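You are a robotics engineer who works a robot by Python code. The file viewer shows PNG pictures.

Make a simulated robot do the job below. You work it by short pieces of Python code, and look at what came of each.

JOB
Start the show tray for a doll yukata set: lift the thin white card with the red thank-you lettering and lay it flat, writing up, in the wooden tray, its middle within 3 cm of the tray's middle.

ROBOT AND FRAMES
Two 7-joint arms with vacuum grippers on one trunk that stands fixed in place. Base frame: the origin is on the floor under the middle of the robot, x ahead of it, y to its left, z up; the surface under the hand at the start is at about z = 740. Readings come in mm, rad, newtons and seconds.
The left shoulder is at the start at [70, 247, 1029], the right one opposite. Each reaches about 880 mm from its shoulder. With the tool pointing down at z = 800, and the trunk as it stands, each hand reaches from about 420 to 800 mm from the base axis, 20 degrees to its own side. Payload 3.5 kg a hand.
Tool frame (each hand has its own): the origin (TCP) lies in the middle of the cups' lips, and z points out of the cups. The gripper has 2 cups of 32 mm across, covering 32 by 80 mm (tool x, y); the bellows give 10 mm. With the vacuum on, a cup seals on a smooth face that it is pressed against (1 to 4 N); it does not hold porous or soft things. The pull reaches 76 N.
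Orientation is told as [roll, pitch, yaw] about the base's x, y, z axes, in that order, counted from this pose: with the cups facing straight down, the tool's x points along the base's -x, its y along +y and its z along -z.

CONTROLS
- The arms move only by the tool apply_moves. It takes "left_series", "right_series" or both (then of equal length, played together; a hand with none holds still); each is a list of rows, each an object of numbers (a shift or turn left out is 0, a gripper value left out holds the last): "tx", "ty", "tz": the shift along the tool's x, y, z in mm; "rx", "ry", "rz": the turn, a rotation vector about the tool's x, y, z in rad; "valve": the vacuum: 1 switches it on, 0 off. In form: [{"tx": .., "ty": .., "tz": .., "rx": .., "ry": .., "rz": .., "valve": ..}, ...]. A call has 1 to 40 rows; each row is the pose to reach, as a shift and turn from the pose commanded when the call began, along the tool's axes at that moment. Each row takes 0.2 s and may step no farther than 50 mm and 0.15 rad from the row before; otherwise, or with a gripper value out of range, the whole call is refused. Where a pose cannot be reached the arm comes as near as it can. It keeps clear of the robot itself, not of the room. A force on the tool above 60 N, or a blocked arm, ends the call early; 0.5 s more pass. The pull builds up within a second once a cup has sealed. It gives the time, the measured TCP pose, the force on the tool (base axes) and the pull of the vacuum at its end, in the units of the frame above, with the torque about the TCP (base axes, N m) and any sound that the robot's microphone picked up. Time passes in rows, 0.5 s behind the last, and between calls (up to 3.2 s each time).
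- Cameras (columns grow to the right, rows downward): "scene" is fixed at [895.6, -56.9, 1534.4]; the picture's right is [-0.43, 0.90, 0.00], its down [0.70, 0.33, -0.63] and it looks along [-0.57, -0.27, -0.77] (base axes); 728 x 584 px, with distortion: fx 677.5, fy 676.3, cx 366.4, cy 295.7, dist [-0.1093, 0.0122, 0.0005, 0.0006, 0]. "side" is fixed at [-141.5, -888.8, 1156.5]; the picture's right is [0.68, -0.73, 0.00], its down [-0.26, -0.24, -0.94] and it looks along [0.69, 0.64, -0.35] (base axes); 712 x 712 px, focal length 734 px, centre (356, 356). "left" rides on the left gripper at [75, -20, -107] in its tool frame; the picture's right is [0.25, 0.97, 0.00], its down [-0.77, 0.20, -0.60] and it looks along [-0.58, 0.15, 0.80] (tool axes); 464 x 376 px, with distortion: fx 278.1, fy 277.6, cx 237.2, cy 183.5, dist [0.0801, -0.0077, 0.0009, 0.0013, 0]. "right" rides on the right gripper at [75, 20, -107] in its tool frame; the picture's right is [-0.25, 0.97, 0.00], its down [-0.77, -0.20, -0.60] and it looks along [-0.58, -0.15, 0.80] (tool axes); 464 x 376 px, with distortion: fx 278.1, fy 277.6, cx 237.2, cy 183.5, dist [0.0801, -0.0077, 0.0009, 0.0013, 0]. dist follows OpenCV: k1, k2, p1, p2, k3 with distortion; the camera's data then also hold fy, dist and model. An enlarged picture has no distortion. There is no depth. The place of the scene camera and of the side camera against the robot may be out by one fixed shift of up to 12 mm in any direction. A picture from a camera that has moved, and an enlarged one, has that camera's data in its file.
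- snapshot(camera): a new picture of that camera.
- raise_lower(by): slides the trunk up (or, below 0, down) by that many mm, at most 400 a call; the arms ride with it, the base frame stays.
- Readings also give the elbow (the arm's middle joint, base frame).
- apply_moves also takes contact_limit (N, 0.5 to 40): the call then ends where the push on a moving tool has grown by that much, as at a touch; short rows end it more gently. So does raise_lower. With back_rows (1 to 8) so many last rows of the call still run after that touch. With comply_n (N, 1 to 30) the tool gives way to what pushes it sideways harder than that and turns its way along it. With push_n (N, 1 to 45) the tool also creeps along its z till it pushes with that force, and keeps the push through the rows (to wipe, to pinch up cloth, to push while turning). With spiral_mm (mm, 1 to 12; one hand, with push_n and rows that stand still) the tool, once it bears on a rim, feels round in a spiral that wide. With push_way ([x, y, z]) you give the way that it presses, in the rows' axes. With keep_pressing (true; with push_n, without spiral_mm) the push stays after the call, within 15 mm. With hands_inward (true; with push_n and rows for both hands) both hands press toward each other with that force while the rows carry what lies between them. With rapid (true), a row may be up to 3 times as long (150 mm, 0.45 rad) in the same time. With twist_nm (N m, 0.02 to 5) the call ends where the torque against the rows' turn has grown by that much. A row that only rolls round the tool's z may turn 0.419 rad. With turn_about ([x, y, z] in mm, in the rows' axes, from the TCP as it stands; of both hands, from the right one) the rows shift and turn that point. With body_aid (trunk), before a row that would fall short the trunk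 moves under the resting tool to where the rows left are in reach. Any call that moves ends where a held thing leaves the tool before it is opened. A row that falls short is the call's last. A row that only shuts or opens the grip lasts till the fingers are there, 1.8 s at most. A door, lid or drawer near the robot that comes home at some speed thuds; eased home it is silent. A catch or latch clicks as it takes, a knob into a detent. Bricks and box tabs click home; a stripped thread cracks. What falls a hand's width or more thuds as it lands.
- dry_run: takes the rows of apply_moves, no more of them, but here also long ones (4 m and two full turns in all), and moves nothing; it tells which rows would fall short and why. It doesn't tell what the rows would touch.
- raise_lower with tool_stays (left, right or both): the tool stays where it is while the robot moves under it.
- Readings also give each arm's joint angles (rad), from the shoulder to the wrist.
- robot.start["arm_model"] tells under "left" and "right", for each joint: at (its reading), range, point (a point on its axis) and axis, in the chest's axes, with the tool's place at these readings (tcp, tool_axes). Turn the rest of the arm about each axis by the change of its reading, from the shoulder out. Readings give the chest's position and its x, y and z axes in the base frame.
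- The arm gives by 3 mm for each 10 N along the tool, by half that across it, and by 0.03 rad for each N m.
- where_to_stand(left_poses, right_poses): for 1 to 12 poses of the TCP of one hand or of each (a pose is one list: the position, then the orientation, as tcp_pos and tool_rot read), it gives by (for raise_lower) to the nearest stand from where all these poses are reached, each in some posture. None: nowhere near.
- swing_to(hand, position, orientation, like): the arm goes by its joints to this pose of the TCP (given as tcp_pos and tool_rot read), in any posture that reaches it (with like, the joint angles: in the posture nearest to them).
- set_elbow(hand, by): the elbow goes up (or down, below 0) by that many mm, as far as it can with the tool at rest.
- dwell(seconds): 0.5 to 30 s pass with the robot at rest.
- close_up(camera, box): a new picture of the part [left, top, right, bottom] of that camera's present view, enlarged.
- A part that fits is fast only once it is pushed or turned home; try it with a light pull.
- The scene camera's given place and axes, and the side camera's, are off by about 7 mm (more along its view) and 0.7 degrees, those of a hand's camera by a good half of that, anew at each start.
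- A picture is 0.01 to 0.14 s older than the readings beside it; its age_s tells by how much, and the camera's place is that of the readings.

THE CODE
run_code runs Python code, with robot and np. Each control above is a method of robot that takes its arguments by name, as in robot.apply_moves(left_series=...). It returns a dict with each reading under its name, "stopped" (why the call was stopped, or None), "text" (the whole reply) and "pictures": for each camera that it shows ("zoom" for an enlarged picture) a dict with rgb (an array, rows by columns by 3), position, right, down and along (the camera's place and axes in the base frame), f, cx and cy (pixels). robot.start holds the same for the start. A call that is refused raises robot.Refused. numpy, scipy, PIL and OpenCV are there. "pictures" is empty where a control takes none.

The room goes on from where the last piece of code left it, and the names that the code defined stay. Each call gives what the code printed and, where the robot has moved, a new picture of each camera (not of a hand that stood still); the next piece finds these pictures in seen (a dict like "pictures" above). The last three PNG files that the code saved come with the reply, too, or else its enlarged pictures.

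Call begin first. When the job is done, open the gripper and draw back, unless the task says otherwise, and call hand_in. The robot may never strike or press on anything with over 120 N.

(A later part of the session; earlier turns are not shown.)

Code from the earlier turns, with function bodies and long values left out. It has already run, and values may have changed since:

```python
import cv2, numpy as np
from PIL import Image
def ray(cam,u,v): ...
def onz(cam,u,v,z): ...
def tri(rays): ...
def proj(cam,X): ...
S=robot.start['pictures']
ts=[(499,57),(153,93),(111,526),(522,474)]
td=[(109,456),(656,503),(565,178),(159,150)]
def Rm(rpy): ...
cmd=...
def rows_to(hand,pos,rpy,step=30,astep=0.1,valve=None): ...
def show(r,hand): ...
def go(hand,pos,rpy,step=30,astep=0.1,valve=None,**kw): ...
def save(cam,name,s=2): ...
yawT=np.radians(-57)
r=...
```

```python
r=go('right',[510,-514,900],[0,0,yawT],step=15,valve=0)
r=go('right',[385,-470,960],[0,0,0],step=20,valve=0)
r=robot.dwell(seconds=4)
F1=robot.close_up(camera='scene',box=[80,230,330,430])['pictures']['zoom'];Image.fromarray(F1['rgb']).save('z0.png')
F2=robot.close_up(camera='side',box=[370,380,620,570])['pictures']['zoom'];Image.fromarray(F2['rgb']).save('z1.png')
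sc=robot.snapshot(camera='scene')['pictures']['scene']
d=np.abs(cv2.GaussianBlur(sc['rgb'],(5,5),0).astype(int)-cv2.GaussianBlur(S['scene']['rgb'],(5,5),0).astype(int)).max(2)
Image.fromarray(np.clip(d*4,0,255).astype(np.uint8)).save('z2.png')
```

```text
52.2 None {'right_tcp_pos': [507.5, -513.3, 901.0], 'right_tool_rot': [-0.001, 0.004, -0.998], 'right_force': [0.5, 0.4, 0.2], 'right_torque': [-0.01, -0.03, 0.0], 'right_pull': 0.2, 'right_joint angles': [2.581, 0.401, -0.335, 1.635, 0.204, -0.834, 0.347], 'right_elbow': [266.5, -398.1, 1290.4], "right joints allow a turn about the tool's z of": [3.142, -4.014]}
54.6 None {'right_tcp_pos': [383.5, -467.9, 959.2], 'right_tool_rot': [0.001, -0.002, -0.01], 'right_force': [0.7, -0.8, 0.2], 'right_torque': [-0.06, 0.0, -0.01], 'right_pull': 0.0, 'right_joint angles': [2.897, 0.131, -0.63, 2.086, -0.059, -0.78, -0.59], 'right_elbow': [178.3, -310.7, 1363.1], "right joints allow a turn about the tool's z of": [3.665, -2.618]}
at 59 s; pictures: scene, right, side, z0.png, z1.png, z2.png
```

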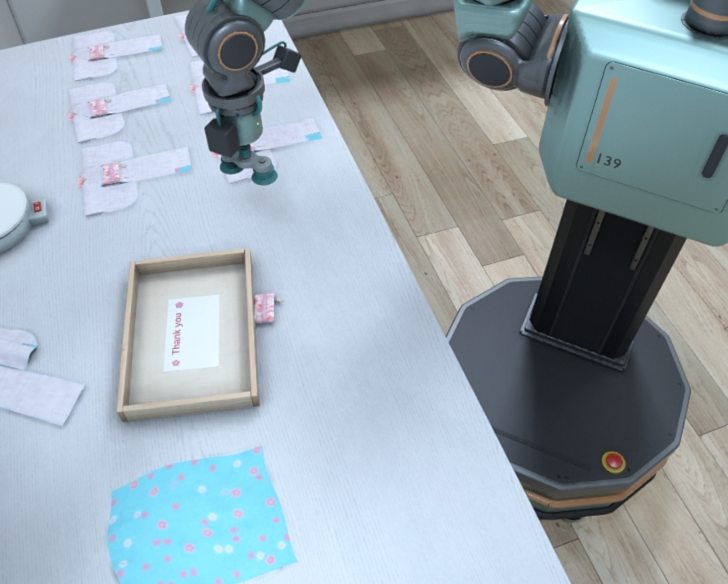

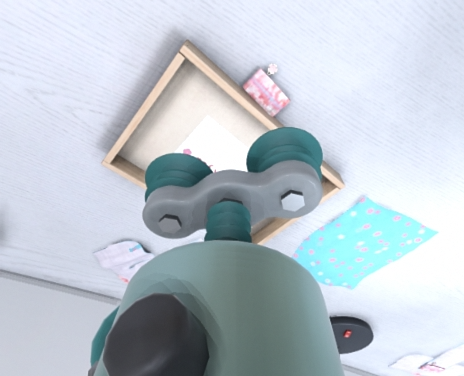

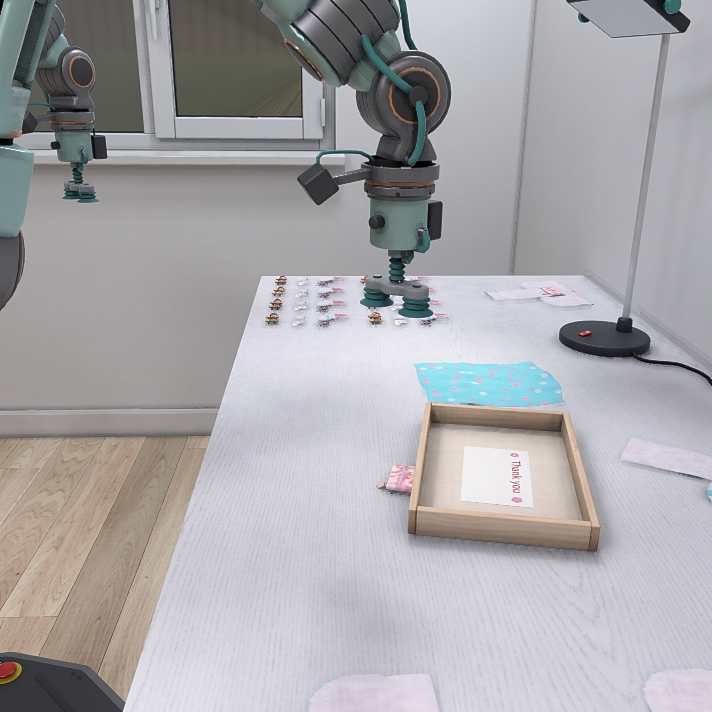

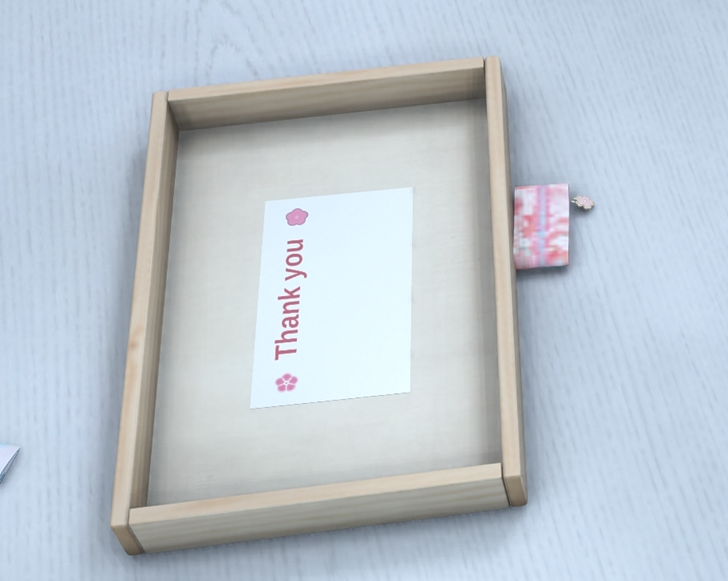

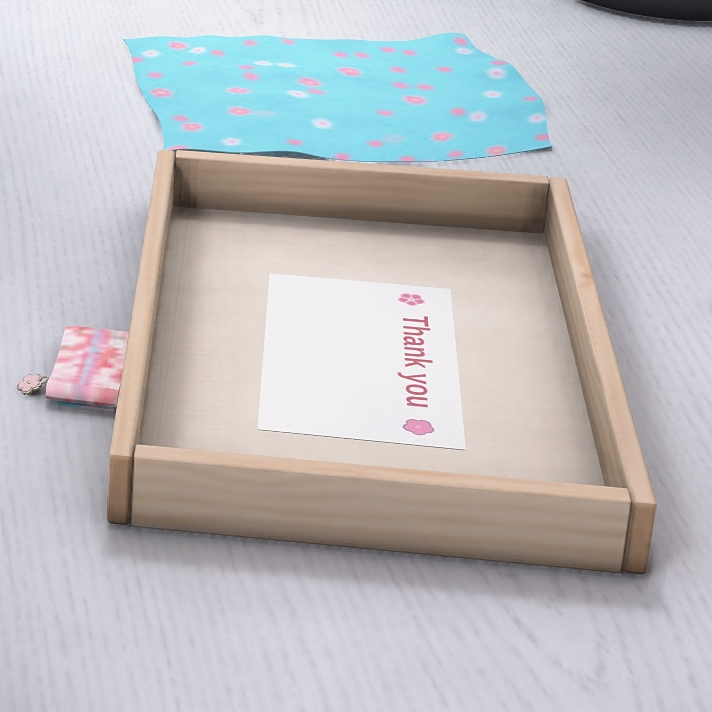

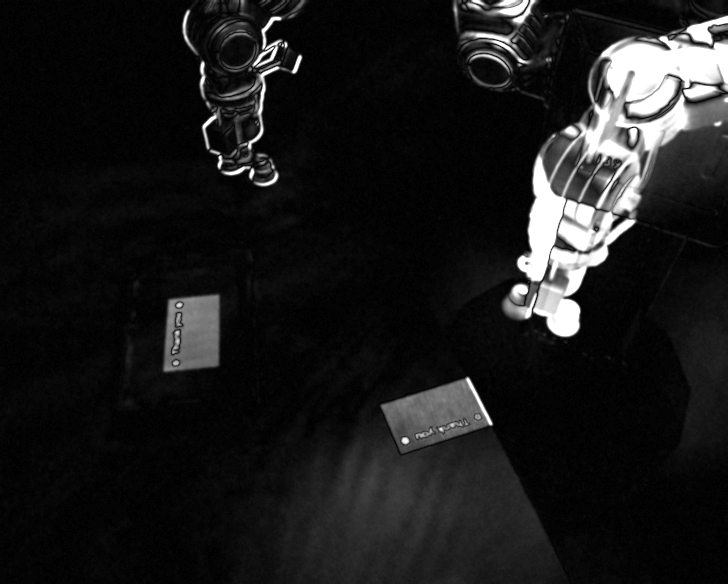

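```python
for cam,tc,cc in [(F1,ts,[(265,200),(413,187),(410,392),(250,408)]),(F2,td,[(269,273),(451,289),(466,449),(258,429)])]:
    t=np.mean([onz(cam,*c,772) for c in tc],0);c=np.mean([onz(cam,*c,746) for c in cc],0)
    print(t,c,np.linalg.norm((t-c)[:2]))
```

```text
[ 483.75 -531.16  772.  ] [ 479.72 -533.27  746.  ] 4.5549376199293174
[ 489.89 -518.31  772.  ] [ 491.72 -516.19  746.  ] 2.803441151572663
at 59 s; pictures: none, as the robot has not moved
```

Request:
hand_in()

```text
Handed in.
```

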